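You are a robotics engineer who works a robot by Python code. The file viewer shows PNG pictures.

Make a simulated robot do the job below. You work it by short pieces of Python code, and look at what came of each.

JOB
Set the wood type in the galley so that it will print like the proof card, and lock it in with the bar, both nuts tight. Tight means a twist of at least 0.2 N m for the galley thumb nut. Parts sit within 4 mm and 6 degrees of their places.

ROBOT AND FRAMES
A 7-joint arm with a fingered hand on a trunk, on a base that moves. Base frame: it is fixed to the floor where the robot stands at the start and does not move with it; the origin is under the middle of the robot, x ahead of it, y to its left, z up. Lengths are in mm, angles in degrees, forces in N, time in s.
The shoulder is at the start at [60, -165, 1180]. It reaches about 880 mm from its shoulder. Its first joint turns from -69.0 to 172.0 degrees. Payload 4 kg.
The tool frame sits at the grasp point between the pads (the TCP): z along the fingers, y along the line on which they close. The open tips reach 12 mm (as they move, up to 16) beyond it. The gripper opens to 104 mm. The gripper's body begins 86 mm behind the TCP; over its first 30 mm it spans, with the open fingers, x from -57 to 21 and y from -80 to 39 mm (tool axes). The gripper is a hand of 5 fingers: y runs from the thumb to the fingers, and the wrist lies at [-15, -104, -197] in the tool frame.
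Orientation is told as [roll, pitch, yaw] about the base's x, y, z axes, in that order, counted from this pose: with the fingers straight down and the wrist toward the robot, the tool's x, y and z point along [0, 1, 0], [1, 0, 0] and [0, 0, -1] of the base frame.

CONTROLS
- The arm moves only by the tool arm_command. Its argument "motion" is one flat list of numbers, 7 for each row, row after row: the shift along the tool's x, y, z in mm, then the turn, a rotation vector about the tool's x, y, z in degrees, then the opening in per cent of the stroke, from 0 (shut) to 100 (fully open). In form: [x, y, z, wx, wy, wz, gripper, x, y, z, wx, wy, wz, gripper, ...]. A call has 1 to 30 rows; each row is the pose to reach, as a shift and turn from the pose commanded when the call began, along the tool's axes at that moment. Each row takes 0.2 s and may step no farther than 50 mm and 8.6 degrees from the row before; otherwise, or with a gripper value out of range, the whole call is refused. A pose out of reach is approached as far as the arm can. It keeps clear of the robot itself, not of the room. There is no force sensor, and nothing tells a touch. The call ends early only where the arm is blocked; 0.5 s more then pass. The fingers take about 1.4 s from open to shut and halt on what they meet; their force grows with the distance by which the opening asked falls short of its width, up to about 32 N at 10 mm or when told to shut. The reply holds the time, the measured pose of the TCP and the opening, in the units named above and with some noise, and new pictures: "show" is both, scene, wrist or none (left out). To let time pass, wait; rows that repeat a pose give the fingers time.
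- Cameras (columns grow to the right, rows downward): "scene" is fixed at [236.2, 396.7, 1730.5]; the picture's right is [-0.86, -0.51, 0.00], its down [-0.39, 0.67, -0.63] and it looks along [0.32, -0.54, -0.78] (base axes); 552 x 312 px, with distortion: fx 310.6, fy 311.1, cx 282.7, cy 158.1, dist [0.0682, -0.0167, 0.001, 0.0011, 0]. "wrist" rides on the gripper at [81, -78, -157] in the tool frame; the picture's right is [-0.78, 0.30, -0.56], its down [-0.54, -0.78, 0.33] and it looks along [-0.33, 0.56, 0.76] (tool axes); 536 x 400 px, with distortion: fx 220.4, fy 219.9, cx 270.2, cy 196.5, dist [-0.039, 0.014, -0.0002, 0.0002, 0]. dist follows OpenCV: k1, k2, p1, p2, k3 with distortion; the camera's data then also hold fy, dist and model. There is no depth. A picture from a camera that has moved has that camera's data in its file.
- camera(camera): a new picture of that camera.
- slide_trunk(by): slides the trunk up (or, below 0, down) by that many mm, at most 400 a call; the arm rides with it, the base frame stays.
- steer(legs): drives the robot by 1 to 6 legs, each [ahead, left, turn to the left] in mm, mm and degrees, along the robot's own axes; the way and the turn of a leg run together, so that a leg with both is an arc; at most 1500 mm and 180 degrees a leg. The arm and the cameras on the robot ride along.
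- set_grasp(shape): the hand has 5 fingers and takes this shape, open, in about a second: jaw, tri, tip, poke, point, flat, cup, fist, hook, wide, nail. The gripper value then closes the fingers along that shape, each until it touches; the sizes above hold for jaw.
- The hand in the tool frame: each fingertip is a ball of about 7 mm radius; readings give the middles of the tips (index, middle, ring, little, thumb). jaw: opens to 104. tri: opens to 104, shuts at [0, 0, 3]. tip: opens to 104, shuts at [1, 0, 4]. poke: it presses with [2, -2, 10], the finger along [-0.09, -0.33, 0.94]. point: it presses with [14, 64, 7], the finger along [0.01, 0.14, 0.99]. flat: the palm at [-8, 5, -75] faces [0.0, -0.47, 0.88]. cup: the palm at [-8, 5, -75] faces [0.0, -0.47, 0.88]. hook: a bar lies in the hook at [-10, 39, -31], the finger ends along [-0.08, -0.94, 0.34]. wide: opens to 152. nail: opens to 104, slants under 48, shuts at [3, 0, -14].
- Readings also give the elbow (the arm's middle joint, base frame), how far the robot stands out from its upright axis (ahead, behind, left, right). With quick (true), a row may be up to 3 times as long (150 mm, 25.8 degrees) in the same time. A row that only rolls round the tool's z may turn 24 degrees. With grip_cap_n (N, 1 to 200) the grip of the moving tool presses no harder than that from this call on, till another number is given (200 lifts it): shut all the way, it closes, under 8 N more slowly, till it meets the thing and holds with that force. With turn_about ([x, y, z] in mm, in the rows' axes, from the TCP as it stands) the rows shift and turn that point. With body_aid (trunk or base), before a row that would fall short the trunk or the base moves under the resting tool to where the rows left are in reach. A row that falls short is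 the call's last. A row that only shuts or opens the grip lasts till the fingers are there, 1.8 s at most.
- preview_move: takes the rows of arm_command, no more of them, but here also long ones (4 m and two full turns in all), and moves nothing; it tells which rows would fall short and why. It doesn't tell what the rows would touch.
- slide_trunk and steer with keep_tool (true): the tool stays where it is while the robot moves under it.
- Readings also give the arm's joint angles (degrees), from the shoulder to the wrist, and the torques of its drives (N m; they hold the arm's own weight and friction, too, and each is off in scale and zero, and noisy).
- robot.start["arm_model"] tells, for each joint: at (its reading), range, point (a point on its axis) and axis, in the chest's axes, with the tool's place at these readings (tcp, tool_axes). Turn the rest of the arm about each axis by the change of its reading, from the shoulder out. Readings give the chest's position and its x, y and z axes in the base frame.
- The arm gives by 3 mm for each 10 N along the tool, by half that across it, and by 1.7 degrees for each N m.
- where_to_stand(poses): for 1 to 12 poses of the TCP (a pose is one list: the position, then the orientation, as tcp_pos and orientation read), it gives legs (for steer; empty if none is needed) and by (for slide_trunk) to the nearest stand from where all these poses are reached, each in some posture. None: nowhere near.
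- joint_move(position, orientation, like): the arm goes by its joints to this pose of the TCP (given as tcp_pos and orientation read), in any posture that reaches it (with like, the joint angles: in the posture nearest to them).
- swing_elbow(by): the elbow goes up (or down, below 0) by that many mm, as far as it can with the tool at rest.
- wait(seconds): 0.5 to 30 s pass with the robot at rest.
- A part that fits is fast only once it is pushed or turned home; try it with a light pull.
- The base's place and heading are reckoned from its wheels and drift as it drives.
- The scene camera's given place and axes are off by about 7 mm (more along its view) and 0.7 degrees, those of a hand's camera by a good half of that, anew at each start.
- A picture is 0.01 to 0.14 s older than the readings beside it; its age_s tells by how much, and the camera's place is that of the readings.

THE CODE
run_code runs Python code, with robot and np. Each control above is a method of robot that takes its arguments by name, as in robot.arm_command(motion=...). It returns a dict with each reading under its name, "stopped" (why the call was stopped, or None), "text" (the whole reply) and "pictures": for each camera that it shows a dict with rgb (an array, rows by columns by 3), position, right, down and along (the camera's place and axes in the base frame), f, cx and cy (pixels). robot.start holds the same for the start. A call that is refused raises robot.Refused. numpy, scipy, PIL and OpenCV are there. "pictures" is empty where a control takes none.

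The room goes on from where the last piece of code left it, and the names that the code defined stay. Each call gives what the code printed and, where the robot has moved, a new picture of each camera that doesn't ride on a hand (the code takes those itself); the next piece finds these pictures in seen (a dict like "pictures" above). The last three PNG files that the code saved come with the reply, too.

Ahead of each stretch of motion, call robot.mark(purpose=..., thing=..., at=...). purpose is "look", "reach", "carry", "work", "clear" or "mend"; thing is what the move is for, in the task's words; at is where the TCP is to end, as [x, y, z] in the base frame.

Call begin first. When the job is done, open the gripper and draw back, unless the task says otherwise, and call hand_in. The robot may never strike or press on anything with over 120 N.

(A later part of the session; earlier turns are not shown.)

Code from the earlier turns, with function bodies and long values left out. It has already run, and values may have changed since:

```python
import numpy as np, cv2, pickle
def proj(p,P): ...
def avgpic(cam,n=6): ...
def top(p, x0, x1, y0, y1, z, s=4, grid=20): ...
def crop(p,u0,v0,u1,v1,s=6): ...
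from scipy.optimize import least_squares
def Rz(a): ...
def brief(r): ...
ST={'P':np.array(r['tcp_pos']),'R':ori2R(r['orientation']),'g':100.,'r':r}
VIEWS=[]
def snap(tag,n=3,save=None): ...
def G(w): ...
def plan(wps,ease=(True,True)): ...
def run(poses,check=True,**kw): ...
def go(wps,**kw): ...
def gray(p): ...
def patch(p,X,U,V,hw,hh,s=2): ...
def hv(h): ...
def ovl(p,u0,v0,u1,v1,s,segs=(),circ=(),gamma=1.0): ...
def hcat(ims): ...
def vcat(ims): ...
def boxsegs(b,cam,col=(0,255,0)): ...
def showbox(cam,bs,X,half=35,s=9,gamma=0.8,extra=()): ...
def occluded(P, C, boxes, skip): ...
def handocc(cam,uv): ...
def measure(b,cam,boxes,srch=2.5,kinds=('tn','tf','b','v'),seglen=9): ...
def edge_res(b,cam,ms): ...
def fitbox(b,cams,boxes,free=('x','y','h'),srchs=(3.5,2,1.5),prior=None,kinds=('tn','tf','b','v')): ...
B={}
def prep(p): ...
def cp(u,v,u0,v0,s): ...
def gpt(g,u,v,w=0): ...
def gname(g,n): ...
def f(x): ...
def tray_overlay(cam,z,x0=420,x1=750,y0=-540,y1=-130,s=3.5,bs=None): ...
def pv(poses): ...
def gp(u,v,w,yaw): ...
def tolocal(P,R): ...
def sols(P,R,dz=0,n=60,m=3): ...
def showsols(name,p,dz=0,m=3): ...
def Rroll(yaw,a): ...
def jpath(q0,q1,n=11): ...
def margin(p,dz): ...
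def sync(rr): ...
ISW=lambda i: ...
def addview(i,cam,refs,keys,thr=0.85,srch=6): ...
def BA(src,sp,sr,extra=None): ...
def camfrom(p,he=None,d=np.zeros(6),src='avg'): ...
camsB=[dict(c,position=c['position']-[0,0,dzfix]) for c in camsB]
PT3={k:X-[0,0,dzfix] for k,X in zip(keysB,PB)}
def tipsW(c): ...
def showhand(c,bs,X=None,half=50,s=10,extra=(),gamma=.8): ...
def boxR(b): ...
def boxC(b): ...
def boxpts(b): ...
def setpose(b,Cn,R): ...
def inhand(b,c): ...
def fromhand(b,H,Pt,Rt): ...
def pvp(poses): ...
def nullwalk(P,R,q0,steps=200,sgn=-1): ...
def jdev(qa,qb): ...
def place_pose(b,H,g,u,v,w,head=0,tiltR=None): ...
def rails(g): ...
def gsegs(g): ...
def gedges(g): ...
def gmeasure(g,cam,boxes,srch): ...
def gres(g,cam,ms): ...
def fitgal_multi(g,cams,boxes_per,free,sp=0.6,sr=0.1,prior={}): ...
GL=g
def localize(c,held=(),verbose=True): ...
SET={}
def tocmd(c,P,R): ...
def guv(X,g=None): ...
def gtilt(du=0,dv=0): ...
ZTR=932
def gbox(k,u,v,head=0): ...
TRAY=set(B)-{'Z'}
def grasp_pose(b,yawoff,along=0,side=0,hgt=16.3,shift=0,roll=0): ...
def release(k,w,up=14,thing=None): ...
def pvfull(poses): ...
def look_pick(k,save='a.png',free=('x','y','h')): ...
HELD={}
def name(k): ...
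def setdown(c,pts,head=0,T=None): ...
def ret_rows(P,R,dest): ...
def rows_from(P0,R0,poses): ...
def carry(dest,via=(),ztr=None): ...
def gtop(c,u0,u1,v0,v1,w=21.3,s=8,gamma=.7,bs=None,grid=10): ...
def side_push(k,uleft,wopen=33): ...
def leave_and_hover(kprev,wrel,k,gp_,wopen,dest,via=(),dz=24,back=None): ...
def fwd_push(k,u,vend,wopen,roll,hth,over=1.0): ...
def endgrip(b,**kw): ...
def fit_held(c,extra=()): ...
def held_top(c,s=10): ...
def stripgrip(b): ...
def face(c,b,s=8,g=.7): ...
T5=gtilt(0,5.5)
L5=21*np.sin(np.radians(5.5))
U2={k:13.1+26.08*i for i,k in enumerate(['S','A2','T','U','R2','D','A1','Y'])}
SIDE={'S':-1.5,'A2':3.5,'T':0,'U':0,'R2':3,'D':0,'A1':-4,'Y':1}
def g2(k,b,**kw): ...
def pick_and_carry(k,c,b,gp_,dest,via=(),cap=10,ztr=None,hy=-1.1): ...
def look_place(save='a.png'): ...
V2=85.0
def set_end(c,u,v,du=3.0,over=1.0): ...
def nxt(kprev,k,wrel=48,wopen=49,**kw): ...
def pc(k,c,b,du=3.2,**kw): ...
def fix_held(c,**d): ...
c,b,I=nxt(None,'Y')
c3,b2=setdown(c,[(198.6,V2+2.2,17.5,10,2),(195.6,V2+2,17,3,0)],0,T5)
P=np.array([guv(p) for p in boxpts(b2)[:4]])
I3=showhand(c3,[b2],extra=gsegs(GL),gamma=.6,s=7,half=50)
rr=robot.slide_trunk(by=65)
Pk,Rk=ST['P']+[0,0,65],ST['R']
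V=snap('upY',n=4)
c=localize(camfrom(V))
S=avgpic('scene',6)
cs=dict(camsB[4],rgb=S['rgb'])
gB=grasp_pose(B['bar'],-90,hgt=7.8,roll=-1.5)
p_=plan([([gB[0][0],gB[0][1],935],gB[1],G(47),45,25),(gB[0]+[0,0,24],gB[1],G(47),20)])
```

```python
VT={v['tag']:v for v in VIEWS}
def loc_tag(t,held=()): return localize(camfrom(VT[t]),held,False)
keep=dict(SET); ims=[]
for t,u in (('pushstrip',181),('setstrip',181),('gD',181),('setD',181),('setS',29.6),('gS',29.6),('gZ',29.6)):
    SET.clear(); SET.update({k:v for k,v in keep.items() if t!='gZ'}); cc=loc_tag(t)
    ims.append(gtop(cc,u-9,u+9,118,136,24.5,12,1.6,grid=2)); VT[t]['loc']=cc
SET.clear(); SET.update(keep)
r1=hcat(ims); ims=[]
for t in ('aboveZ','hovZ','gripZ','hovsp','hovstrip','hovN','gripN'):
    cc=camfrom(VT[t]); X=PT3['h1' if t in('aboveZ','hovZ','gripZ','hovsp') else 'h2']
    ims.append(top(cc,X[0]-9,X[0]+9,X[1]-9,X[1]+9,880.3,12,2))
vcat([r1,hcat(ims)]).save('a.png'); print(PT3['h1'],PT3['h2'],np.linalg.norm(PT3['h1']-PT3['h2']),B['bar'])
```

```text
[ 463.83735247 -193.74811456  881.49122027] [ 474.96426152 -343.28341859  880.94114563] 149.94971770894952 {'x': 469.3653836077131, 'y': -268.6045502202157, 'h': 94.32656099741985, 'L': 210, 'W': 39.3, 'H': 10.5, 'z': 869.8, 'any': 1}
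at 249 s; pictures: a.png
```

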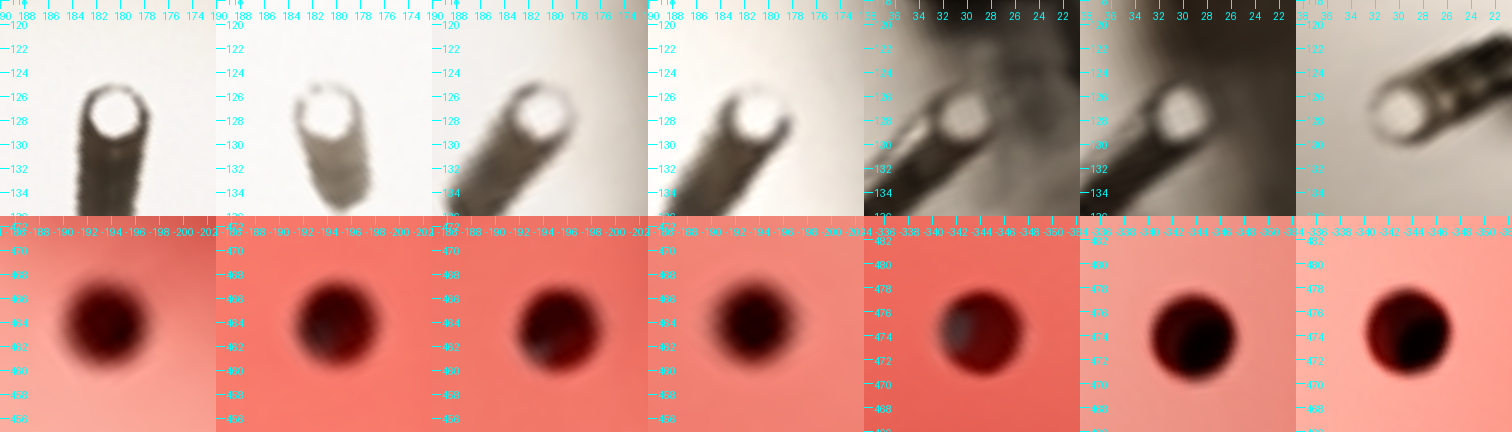

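```python
GL.update(us=75.3,vs=127.45)
gB=grasp_pose(B['bar'],-90,hgt=8,roll=-1.5)
robot.mark(purpose='reach',thing='red bar',at=list(gB[0]))
rr=go([([gB[0][0],gB[0][1],935],gB[1],G(47),45,25),(gB[0]+[0,0,24],gB[1],G(47),20)]); print(rr['joint angles'],rr['joint torques'],rr['elbow'],rr['fingertips'])
V=snap('hovbar'); c=camfrom(V); b=dict(B['bar'])
print(fitbox(b,[c],[],free=('x','y','h','W','H'),srchs=(3,2,1.5),prior={'x':2,'y':2,'h':1,'W':1,'H':1}),{a:(round(b[a],1),round(b[a]-B['bar'][a],1)) for a in 'xyhWH'})
ovl(c,60,70,400,360,4,segs=boxsegs(b,c),circ=[(t,6.8,(255,0,255)) for t in tipsW(c)],gamma=.8).save('a.png')
```

```text
t 252.2 tcp [469.7, -268.7, 905.8] [0.2, -1.5, 4.4] w 46.4 err [-0.5  0.1  0.5] rows 12
[57.6, 71.1, -108.5, 135.9, 4.0, -74.5, 108.1] [7.87, 3.76, 5.78, 4.11, -0.7, -0.29, -0.22] [389.0, -573.1, 1243.0] [[-0.2, 30.3, 4.2], [-9.5, -4.1, -47.5], [-25.1, -6.9, -55.1], [-36.7, -8.3, -62.1], [-0.2, -32.2, 3.9]]
(35, 0.03, [0.25, 0.19, 0.09, 0.2, 0.54]) {'x': (468.9, -0.5), 'y': (-269.8, -1.2), 'h': (94.2, -0.1), 'W': (39.6, 0.3), 'H': (10.7, 0.2)}
at 252 s; pictures: scene, a.png
```

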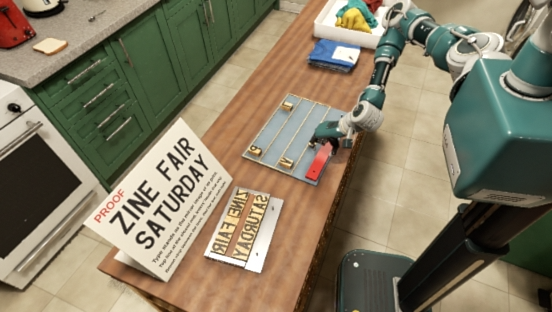

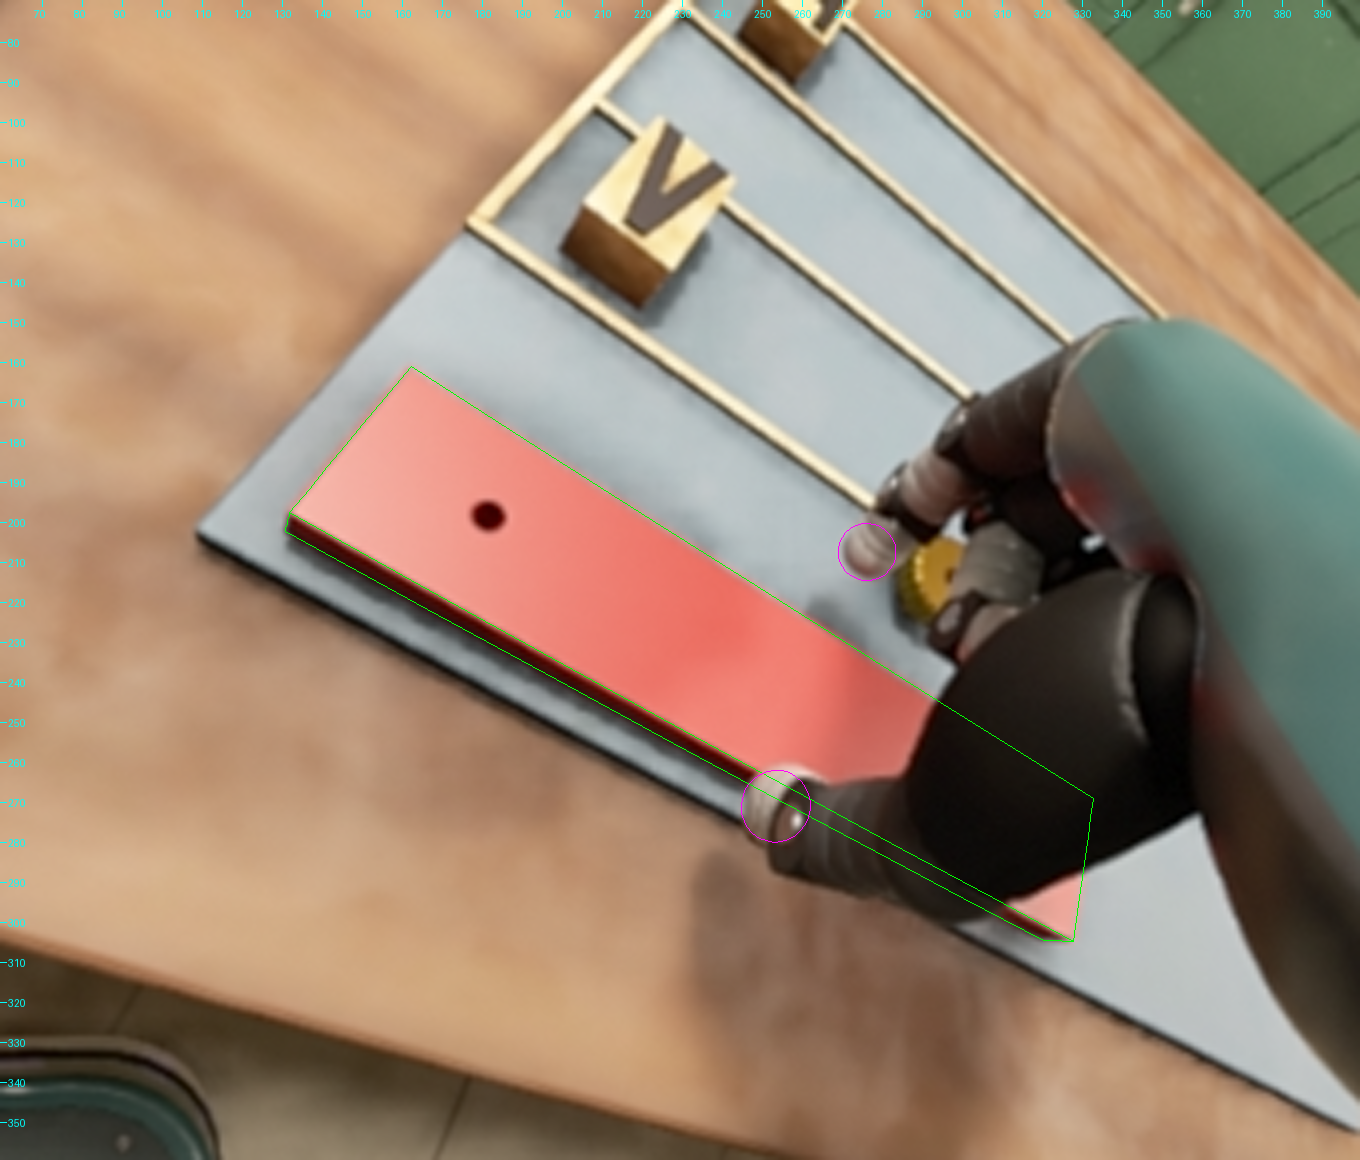

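```python
b.update(W=39.8,H=10.7); B['bar']=dict(b)
gB=grasp_pose(b,-90,hgt=7.3,roll=-1.5,along=0.6); P,R=tocmd(c,*gB)
robot.mark(purpose='reach',thing='red bar',at=list(P))
rr=run(plan([(P+[0,0,12],R,ST['g'],14,3),(P,R,ST['g'],8)])+[(P,R,0)],grip_cap_n=20); print(rr['fingertips'][0],rr['fingertips'][4],rr['joint torques'])
V=snap('gripbar'); cg=camfrom(V); bb=dict(b,r=0,p=0)
print(fitbox(bb,[cg],[],free=('x','y','z','h','r','p'),srchs=(3,2,1.5),prior={'x':1.5,'y':1.5,'z':.5,'h':1,'r':.4,'p':.2}),{a:round(float(bb[a]),1) for a in 'xyzhrp'},np.round(tipsW(cg),1))
TRAY.discard('bar'); HELD.update(k='bar',b=bb,H=inhand(bb,cg)); print(HELD['H'][0])
robot.mark(purpose='carry',thing='red bar',at=list(gpt(GL,105,127.4,45)))
rr=go([(P+[0,0,16],R,0,8)]); print(rr['fingertips'][0],rr['fingertips'][4],rr['joint torques'])
V=snap('liftbar'); c2=camfrom(V); b2=fromhand(bb,HELD['H'],c2['Pt'],c2['Rt'])
hcat([ovl(cg,110,130,350,320,3.3 and 3,segs=boxsegs(bb,cg),gamma=.8),ovl(c2,110,130,350,320,3,segs=boxsegs(b2,c2),gamma=.8)]).save('a.png')
```

```text
t 254.5 tcp [469.9, -268.7, 879.5] [0.1, -1.4, 4.4] w 31.1 err [-0.2  0.9 -1.2] rows 4
[-0.7, 21.9, 3.5] [-0.5, -27.0, 3.3] [8.36, 5.19, 5.67, 4.17, -0.8, -0.3, -0.25]
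(33, 0.04, [0.24, 0.19, 0.38, 0.1, 0.55, 0.19]) {'x': 469.1, 'y': -270.3, 'z': 869.6, 'h': 94.1, 'r': 0.4, 'p': 0.0} [[ 492.3 -268.3  876.6]
 [ 443.6 -271.8  875.6]]
[-0.94596617 -1.45254165  4.61408304]
t 255.5 tcp [469.9, -269.8, 896.2] [0.0, -1.5, 4.3] w 30.5 err [-0.2 -0.2 -0.5] rows 3
[-1.2, 20.8, 4.4] [-0.5, -27.0, 3.3] [8.12, 4.52, 6.02, 4.84, -1.31, -0.27, -0.24]
at 256 s; pictures: scene, a.png
```

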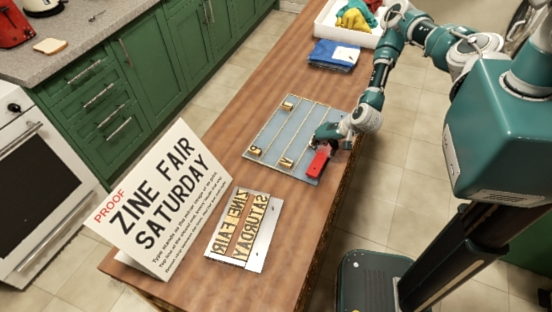

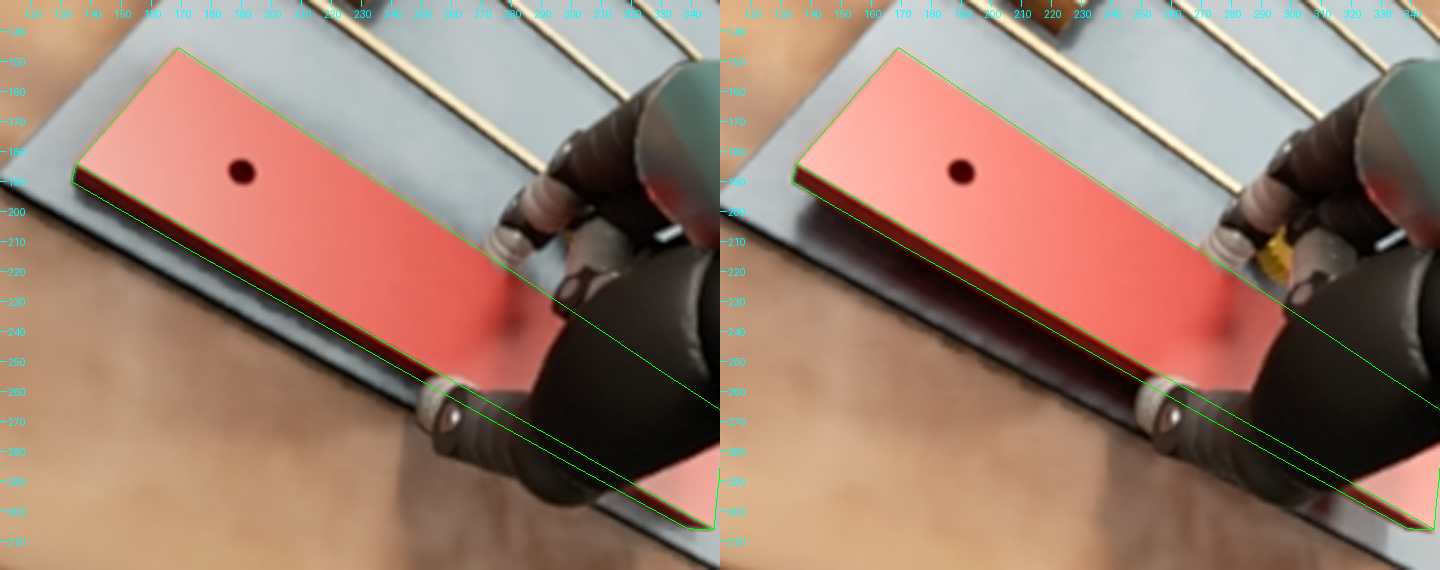

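```python
T6=gtilt(0,6)
Pd,Rd=place_pose(HELD['b'],HELD['H'],GL,105.3,127.8,31,90,T6); P,R=ST['P'],ST['R']
robot.mark(purpose='carry',thing='red bar',at=list(Pd))
ps_=plan([([P[0],P[1],ZTR],R,0,20,18),([Pd[0],Pd[1],ZTR],Rd,0,35,20),(Pd,Rd,0,12)]); pvfull(ps_+[(Pd-[0,0,14],Rd,0)]); rr=run(ps_,check=False); print(rr['joint angles'])
def look_bar(tag):
    V=snap(tag,n=4); c=camfrom(V); bb=fromhand(HELD['b'],HELD['H'],c['Pt'],c['Rt']); c=localize(c,[bb]); bb=fromhand(HELD['b'],HELD['H'],c['Pt'],c['Rt']); b0=dict(bb)
    print(fitbox(bb,[c],[],free=('x','y','z','h','r','p'),srchs=(3,2,1.5),prior={'x':1,'y':1,'z':.3,'h':1,'r':.3,'p':.3}),{a:round(float(bb[a]-b0[a]),2) for a in 'xyzhrp'})
    Rb=boxR(bb); Cb=boxC(bb)
    # left hole as seen on the top face
    Xh=Cb+Rb@[75.1,0,bb['H']/2]; s=6; im=patch(c,Xh,Rb[:,0],Rb[:,1],7,7,s); m=np.clip((np.median(im[:4])*0.62-im),0,None); m=(m>0).astype(float)
    yy,xx=np.mgrid[:im.shape[0],:im.shape[1]]; off=np.array([(m*xx).sum(),(m*yy).sum()])/m.sum()/s-7; print('hole off',off.round(2),'dia',round(2*np.sqrt(m.sum()/np.pi)/s,1))
    print('holes (bottom)',[guv(Cb+Rb@[a,0,-bb['H']/2]).round(2) for a in(75.1,-75.1)],[guv(t).round(1) for t in tipsW(c)])
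    return c,bb,off
c,bb,off=look_bar('gbar')
ovl(c,60,50,400,340,4,segs=boxsegs(bb,c)+gsegs(GL),gamma=.8).save('a.png')
```

```text
t 258.5 tcp [490.9, 68.1, 912.3] [0.0, -7.9, 14.8] w 30.5 err [ 0.5 -0.8  1.7] rows 13
[63.4, 14.6, -100.3, 101.0, 16.5, -88.6, 103.4]
loc [25] [-0.27  1.63  0.5  -0.02  0.01  0.14] dTCP [-0.17  1.87  0.5 ]
(36, 0.06, [0.21, 0.28, 0.27, 0.19, 0.59, 0.39]) {'x': -0.39, 'y': -0.59, 'z': 0.04, 'h': 0.6, 'r': 0.99, 'p': 0.31}
hole off [0.73 0.11] dia 7.0
holes (bottom) [array([180.18, 127.67,  32.52]), array([ 29.98, 126.3 ,  33.38])] [array([105.4, 104.9,  41.5]), array([104.7, 152.6,  36. ])]
at 259 s; pictures: scene, a.png
```

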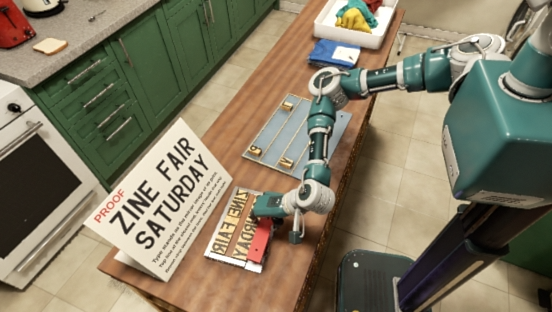

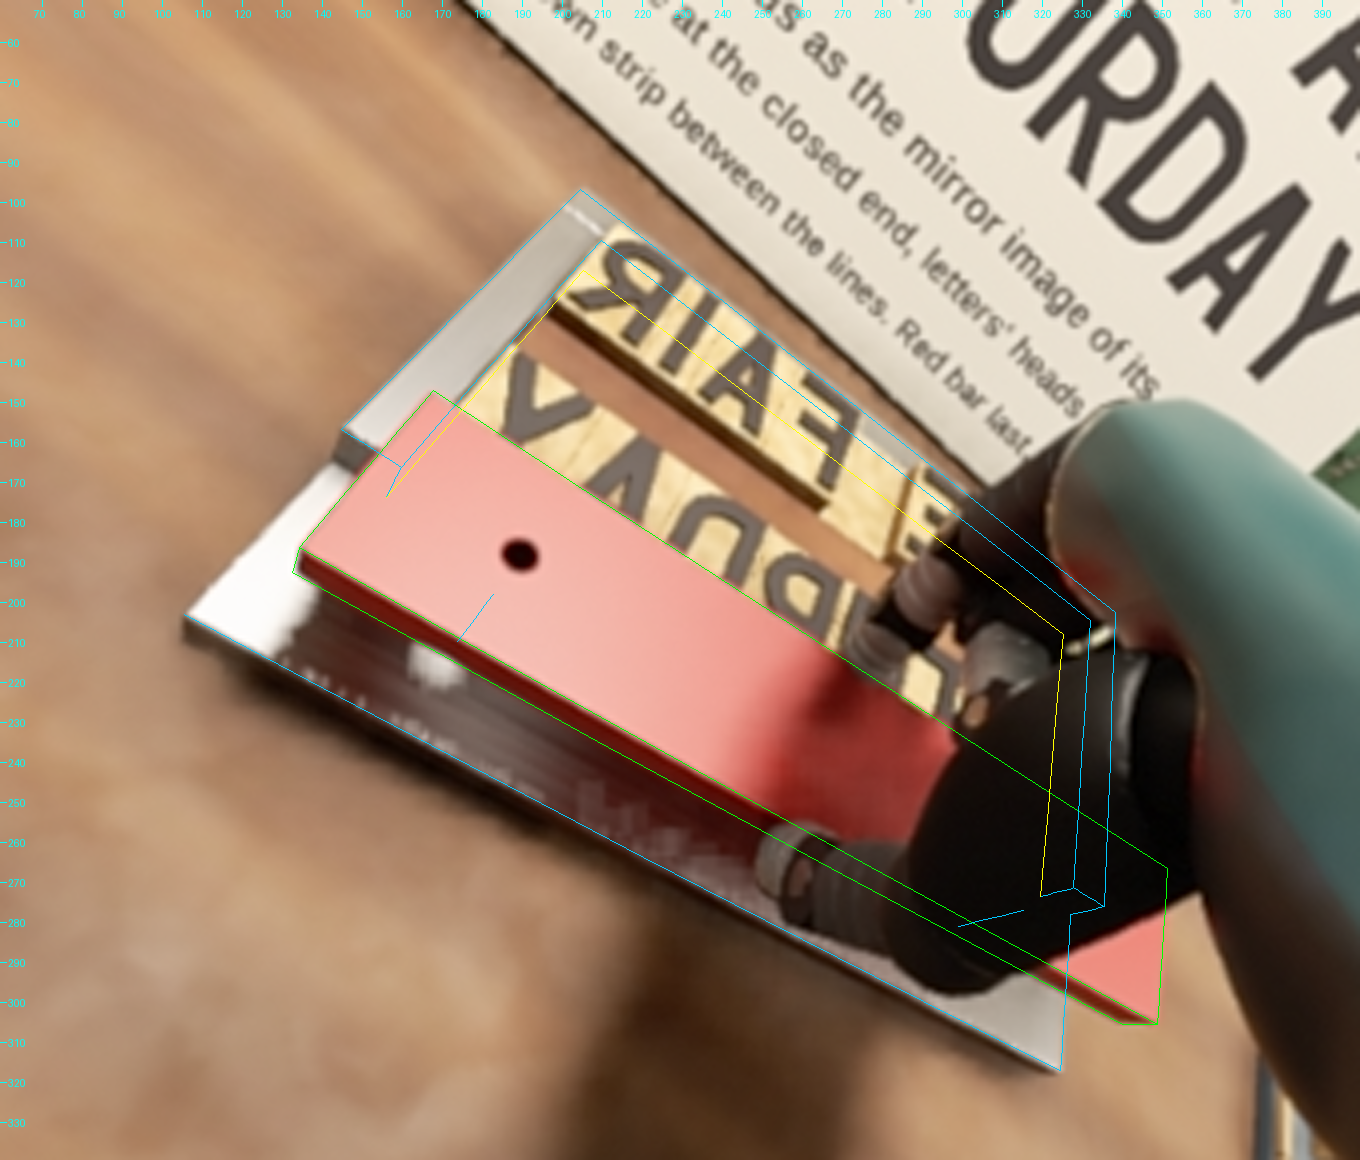

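```python
VT={v['tag']:v for v in VIEWS}
def redness(p):
    im=np.clip(p['rgb'].astype(np.float32),1,255); return im
rows=[]
for t in ('gripbar','gbar'):
    cc=camfrom(VT[t]); b0=fromhand(HELD['b'],HELD['H'],cc['Pt'],cc['Rt'])
    rows.append(hcat([ovl(cc,u-18,v-18,u+18,v+18,11,segs=boxsegs(b0,cc),gamma=.8) for u,v in ((168,150),(138,187),(190,187),(338,295))]))
vcat(rows).save('a.png')
```

```text
at 259 s; pictures: a.png
```

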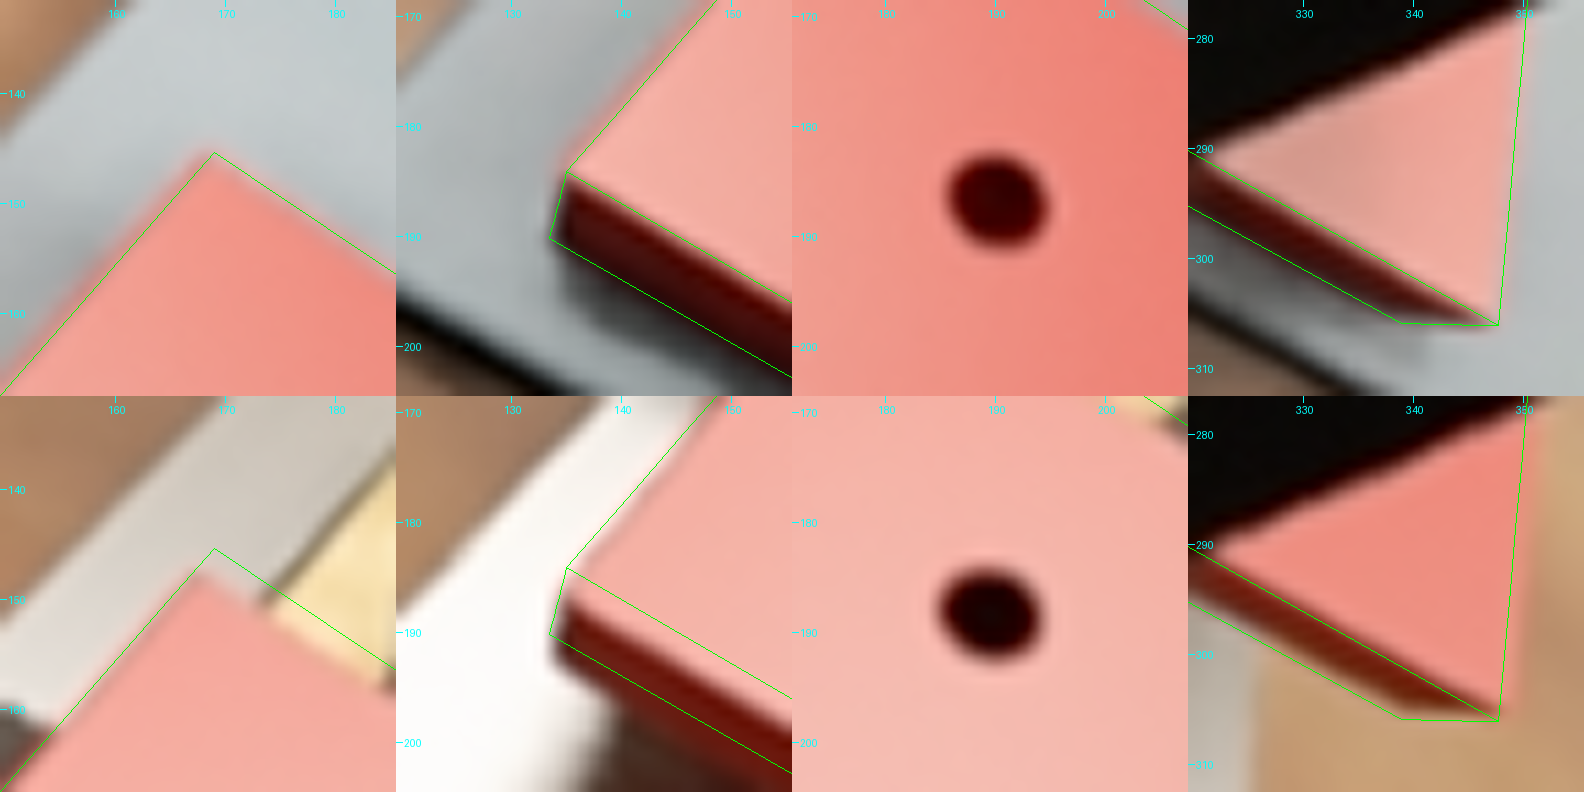

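```python
c,bb,off=c,bb,off
b0=fromhand(HELD['b'],HELD['H'],c['Pt'],c['Rt'])
loc=np.array([[105,-19.9,5.35],[105,19.9,5.35],[75.1,0,5.35],[-105,19.9,5.35]])
def pts(b): return boxC(b)+loc@boxR(b).T
print(proj(c,pts(b0)).round(1))
dpx=np.array([[-0.6,2.2],[0.0,2.2],[-0.64,1.4],[0.9,-0.7]]); sg=np.array([.35,.45,.1,.25])[:,None]
def f(x):
    b=dict(b0)
    for k,v in zip('xyzhrp',x): b[k]+=v
    return np.r_[((proj(c,pts(b))-proj(c,pts(b0))-dpx)/sg).ravel(),x/np.array([.4,.4,.3,1,.5,1.5])]
s=least_squares(f,np.zeros(6)); print(s.x.round(2),np.sqrt(np.diag(np.linalg.inv(s.jac.T@s.jac))).round(2),s.fun.round(1))
b1=dict(b0)
for k,v in zip('xyzhrp',s.x): b1[k]+=v
Rb=boxR(b1); Cb=boxC(b1); print([guv(Cb+Rb@[a,0,-5.35]).round(2) for a in(75.1,-75.1)])
im=patch(c,Cb+Rb@[75.1,0,5.35],Rb[:,0],Rb[:,1],7,7,6); m=(im<np.median(im[:4])*0.62).astype(float); yy,xx=np.mgrid[:im.shape[0],:im.shape[1]]; print(np.array([(m*xx).sum(),(m*yy).sum()])/m.sum()/6-7)
```

```text
[[169.  145.4]
 [135.1 184.1]
 [191.  187.1]
 [347.8 306.2]]
[ 0.1  -0.28 -0.39  0.38 -0.03  0.72] [0.19 0.07 0.22 0.12 0.46 0.2 ] [-0.9 -1.  -1.   0.   0.4  0.   0.5  0.2  0.2 -0.7 -1.3  0.4 -0.1  0.5]
[array([180.3 , 126.69,  31.57]), array([ 30.12, 125.98,  33.5 ])]
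[0.50420269 0.21325648]
at 259 s; pictures: none, as the robot has not moved
```

```python
HELD['H']=inhand(b1,c); HELD['uv0']=None
P,R=tocmd(c,*place_pose(HELD['b'],HELD['H'],GL,105.05,127.6,26.3,90,T6))
rr=go([(P,R,0,5)])
def bar_now(tag):
    V=snap(tag,n=4); c=camfrom(V); bb=fromhand(HELD['b'],HELD['H'],c['Pt'],c['Rt']); c=localize(c,[bb]); bb=fromhand(HELD['b'],HELD['H'],c['Pt'],c['Rt'])
    Rb=boxR(bb); Cb=boxC(bb)
    im=patch(c,Cb+Rb@[75.5,0.2,5.35],Rb[:,0],Rb[:,1],7,7,6); m=(im<np.median(im[:4])*0.62).astype(float); yy,xx=np.mgrid[:im.shape[0],:im.shape[1]]
    print('hole off',(np.array([(m*xx).sum(),(m*yy).sum()])/m.sum()/6-7).round(2),'holes',[guv(Cb+Rb@[a,0.15,-5.35]).round(2) for a in(75.5,-75.0)],[guv(t).round(1) for t in tipsW(c)])
    I=vcat([hcat([ovl(c,u-18,v-18,u+18,v+18,9,segs=boxsegs(bb,c),gamma=.8) for u,v in ((168,150),(138,187),(190,187),(338,295))]),ovl(c,70,80,394,330,4,segs=gsegs(GL),gamma=.8)])
    I.save('a.png'); return c,bb
c,bb=bar_now('bar2')
```

```text
t 259.4 tcp [489.5, 68.8, 904.8] [0.7, -7.7, 15.0] w 30.5 err [0.3 0.5 0.4] rows 2
loc [21] [ 0.38  0.76  0.29  0.   -0.02  0.05] dTCP [0.49 0.88 0.34]
hole off [ 0.12 -0.13] holes [array([180.93, 128.32,  25.51]), array([ 30.43, 127.31,  25.77])] [array([105.5, 106.2,  34.6]), array([104.9, 153.9,  29.2])]
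at 259 s; pictures: scene, a.png
```

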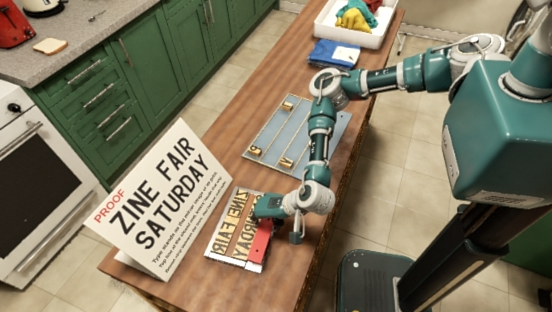

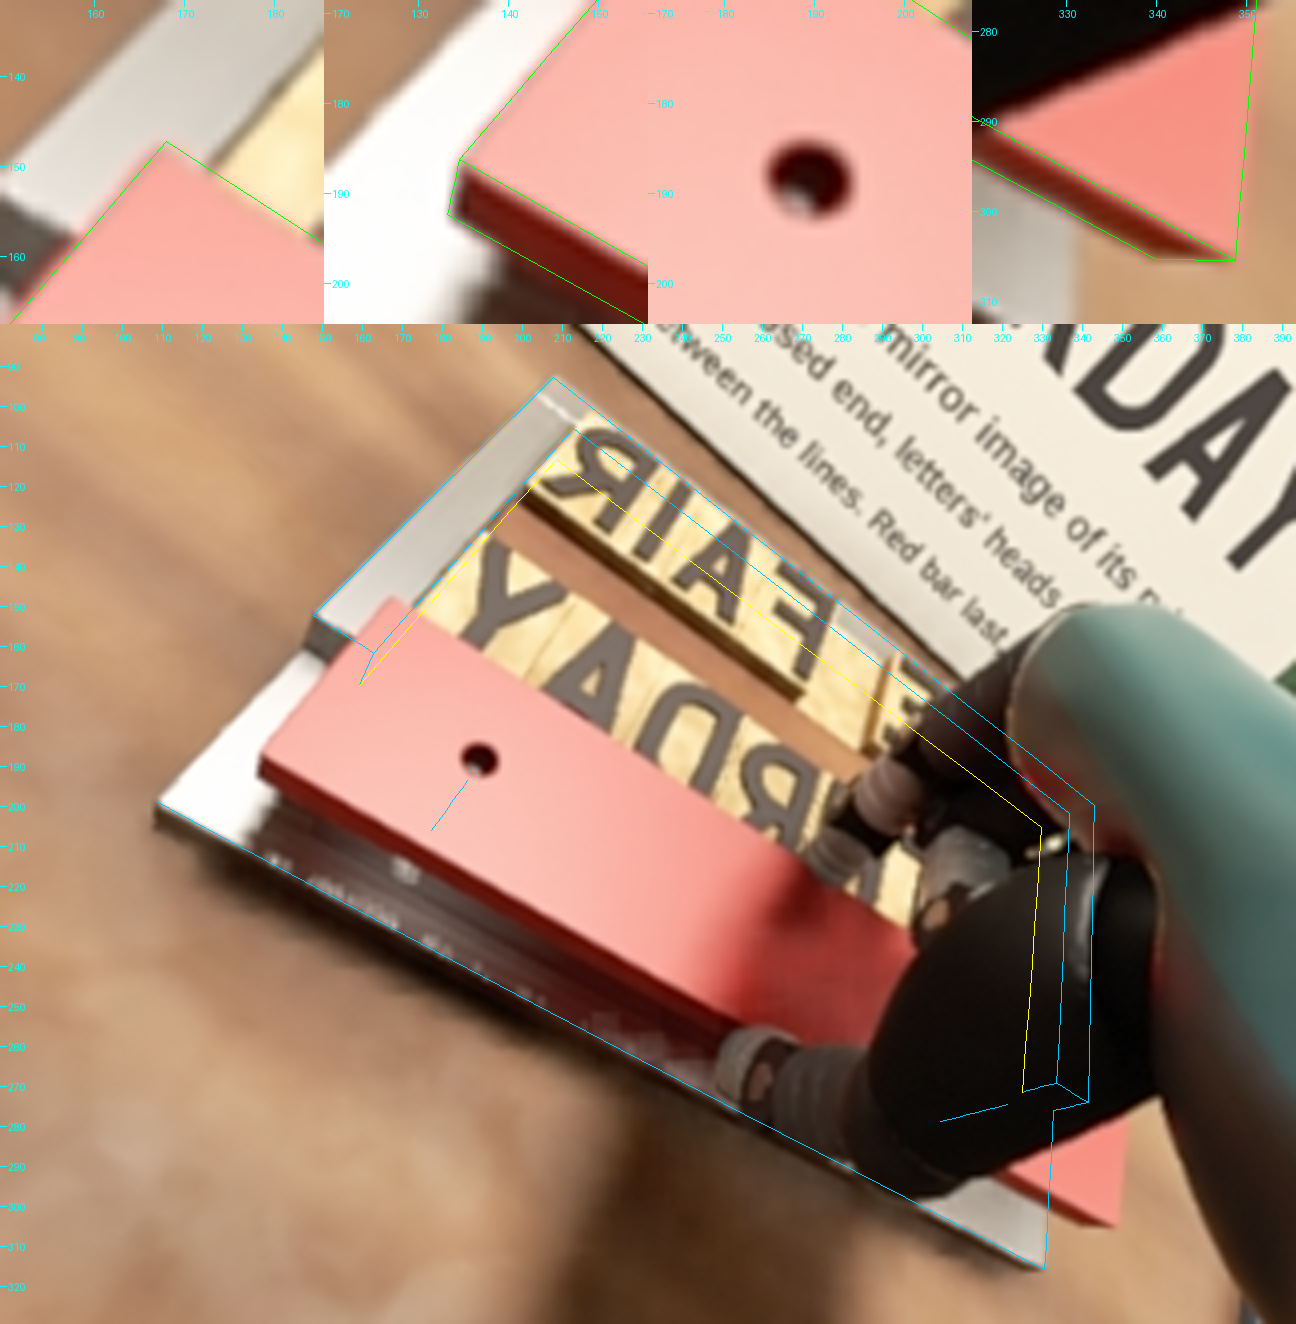

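```python
w1=tocmd(c,*place_pose(HELD['b'],HELD['H'],GL,105.05,127.4,24.8,90,T6)); w2_=tocmd(c,*place_pose(HELD['b'],HELD['H'],GL,105.05,127.5,19.0,90,T6))
rr=go([(*w1,0,2,0),(*w2_,0,3,0)]); print(rr['fingertips'][0],rr['fingertips'][4])
c,bb=bar_now('bar3')
```

```text
t 260.6 tcp [490.7, 69.3, 900.4] [0.7, -8.1, 14.3] w 30.6 err [1.2 1.3 2.7] rows 4
[-1.2, 20.8, 4.4] [-1.7, -27.2, 3.3]
loc [22] [ 0.07  0.76  0.18 -0.03  0.01  0.07] dTCP [0.12 0.83 0.2 ]
hole off [0.39 0.68] holes [array([180.72, 127.15,  20.31]), array([ 30.22, 127.9 ,  20.55])] [array([105.1, 106. ,  29.5]), array([105. , 153.7,  23.8])]
at 261 s; pictures: scene, a.png
```

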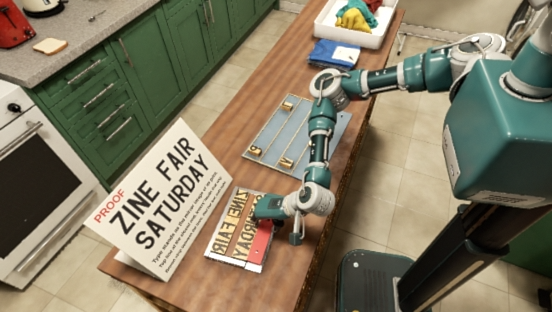

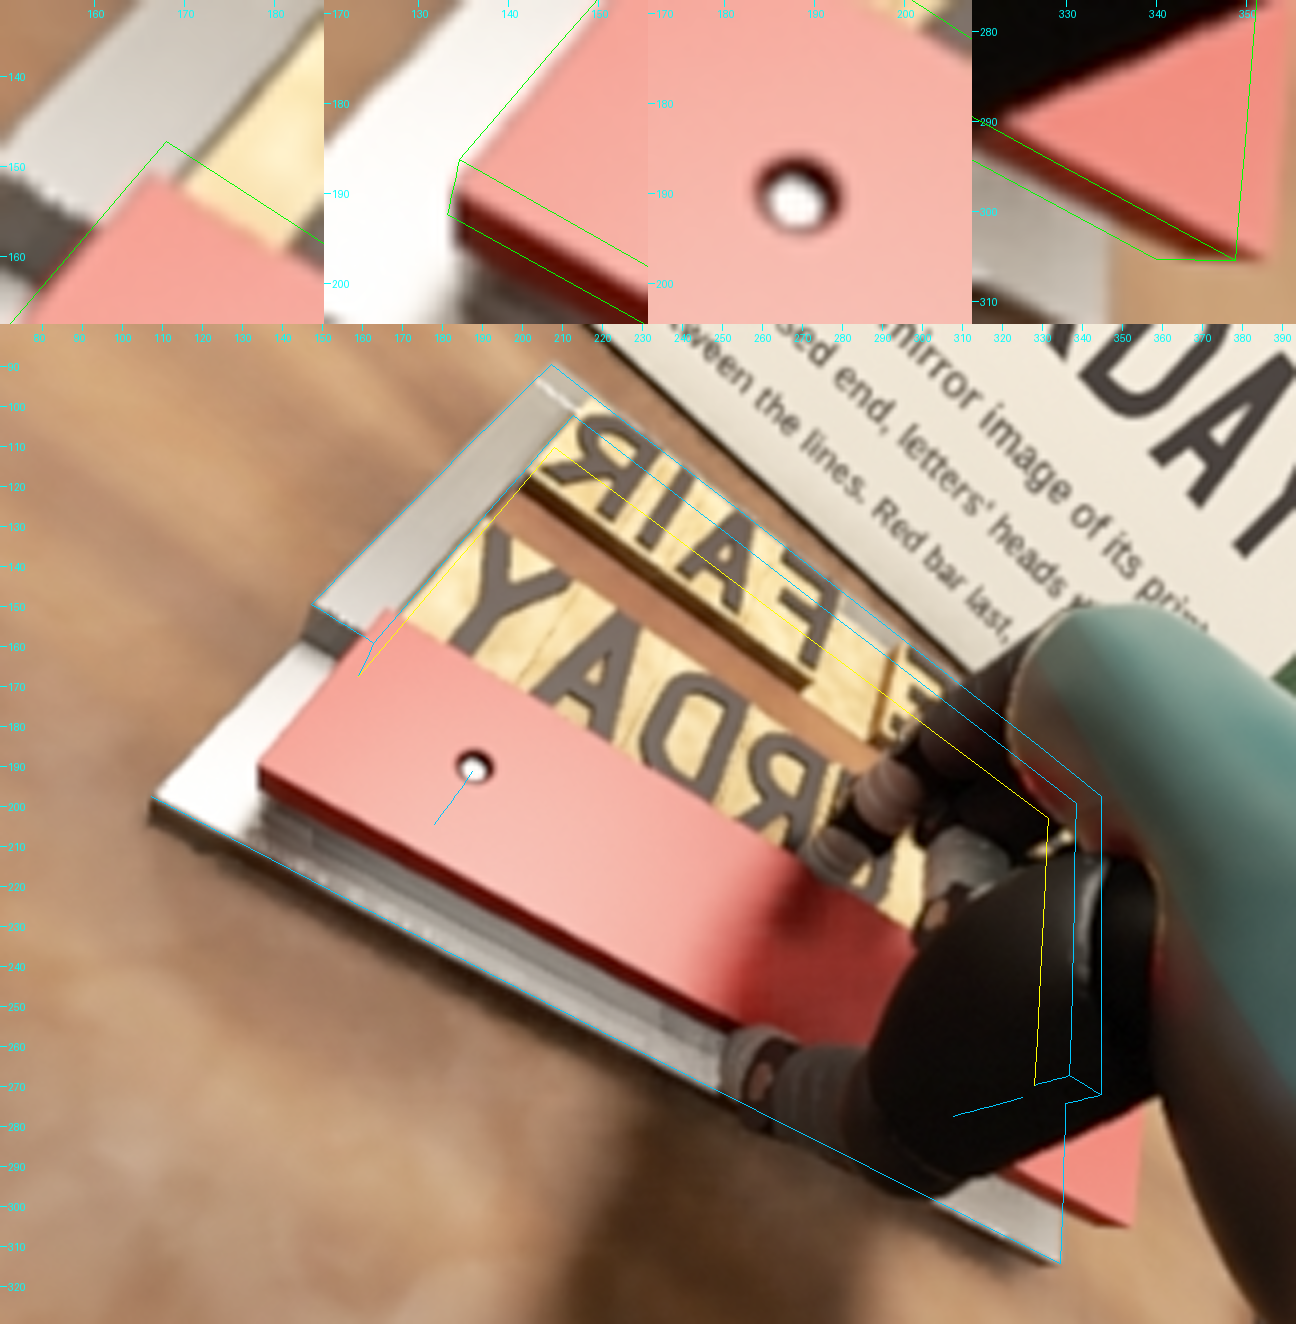

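```python
b0=dict(bb); loc=np.array([[105,-19.9,5.35],[105,19.9,5.35],[75.5,0.2,5.35],[-105,19.9,5.35]])
im=gray(c)[180:200,178:198]
dpx=np.array([[-1.6,3.3],[-0.5,3.2],[-1.2,1.7],[3.3,0.1]]); sg=np.array([.4,.45,.15,.3])[:,None]
def f(x):
    b=dict(b0)
    for k,v in zip('xyzhrp',x): b[k]+=v
    return np.r_[((proj(c,pts(b))-proj(c,pts(b0))-dpx)/sg).ravel(),x/np.array([.5,.5,.5,1,1,3])]
s=least_squares(f,np.zeros(6)); print(s.x.round(2),np.sqrt(np.diag(np.linalg.inv(s.jac.T@s.jac))).round(2),s.fun.round(1))
b1=dict(b0)
for k,v in zip('xyzhrp',s.x): b1[k]+=v
def holes(b): return [guv(boxC(b)+boxR(b)@[a,0.15,-5.35]).round(2) for a in(75.5,-75.0)]
print(holes(b1),[guv(p).round(1) for p in boxpts(b1)[:4]])
b2=dict(b1); print(fitbox(b2,[c],[],free=('x','y','z','h','r','p'),srchs=(2,1.5),prior={'x':.5,'y':.5,'z':.4,'h':1,'r':.7,'p':.5}),holes(b2))
S=avgpic('scene',8); crop(S,225,205,295,280,14).save('b.png')
vcat([hcat([ovl(c,u-18,v-18,u+18,v+18,9,segs=boxsegs(b1,c),gamma=.8) for u,v in ((168,150),(138,187),(190,187),(338,295))])]).save('a.png')
```

```text
[-0.04 -0.19 -0.12 -0.05 -0.09  2.24] [0.25 0.11 0.31 0.15 0.8  0.28] [ 0.8 -0.6 -0.4 -0.8 -0.3  0.6  0.2 -0.3 -0.1 -0.4 -0.2 -0.1 -0.1  0.7]
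[array([180.27, 127.  ,  17.25]), array([ 29.9 , 128.21,  23.35])] [array([209.8, 146.4,  13.9]), array([209.7, 106.8,  18.3]), array([ -0.1, 108.5,  26.8]), array([ -0. , 148.1,  22.4])]
(43, 0.05, [0.23, 0.25, 0.37, 0.16, 0.49, 0.33]) [array([180.24, 127.35,  17.32]), array([ 29.88, 128.6 ,  23.84])]
at 261 s; pictures: b.png, a.png
```

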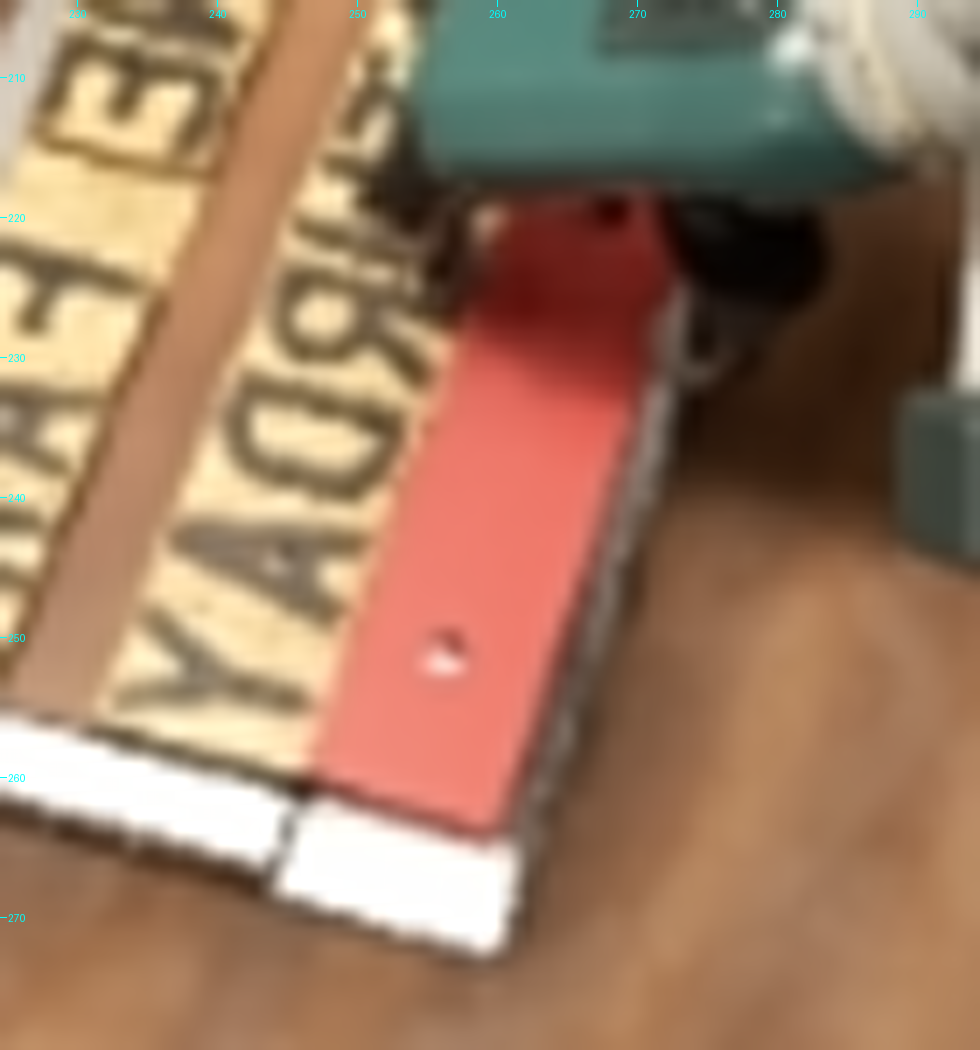

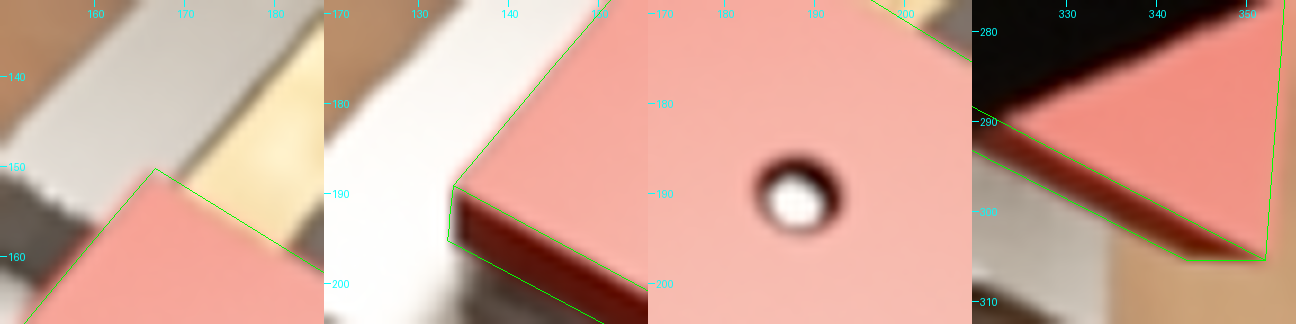

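```python
HELD['H']=inhand(b1,c)
piv=boxC(b1)+boxR(b1)@[75.5,0,0]; U_,V_=hv(GL['h'])
poses=[]
for dy,dp in ((0.2,0.3),(0.4,0.9),(0.5,1.6),(0.4,2.4)):
    Rp=gtilt(-dp,0); Ry_=Rz(dy); Cn=boxC(b1)
    Pn=Cn+Rp@(c['Pt']-Cn); Rn=Rp@c['Rt']; Pn=piv+Ry_@(Pn-piv); Rn=Ry_@Rn
    poses.append((*tocmd(c,Pn+[0,0,0.2*dp],Rn),0))
robot.mark(purpose='work',thing='red bar',at=list(poses[-1][0]))
rr=run(poses); print(rr['fingertips'][0],rr['fingertips'][4])
c,bb=bar_now('bar4')
```

```text
t 261.6 tcp [491.1, 69.2, 900.3] [3.3, -7.9, 14.4] w 30.6 err [1.  1.3 2. ] rows 4
[-1.2, 20.8, 4.4] [-1.7, -27.2, 3.3]
loc [22] [ 0.41  0.61  0.27 -0.02 -0.01  0.04] dTCP [0.47 0.63 0.31]
hole off [ 0.2  -0.88] holes [array([180.63, 127.02,  20.22]), array([ 30.13, 127.04,  19.64])] [array([105.1, 105.4,  29. ]), array([104.9, 153.1,  23.5])]
at 262 s; pictures: scene, a.png
```

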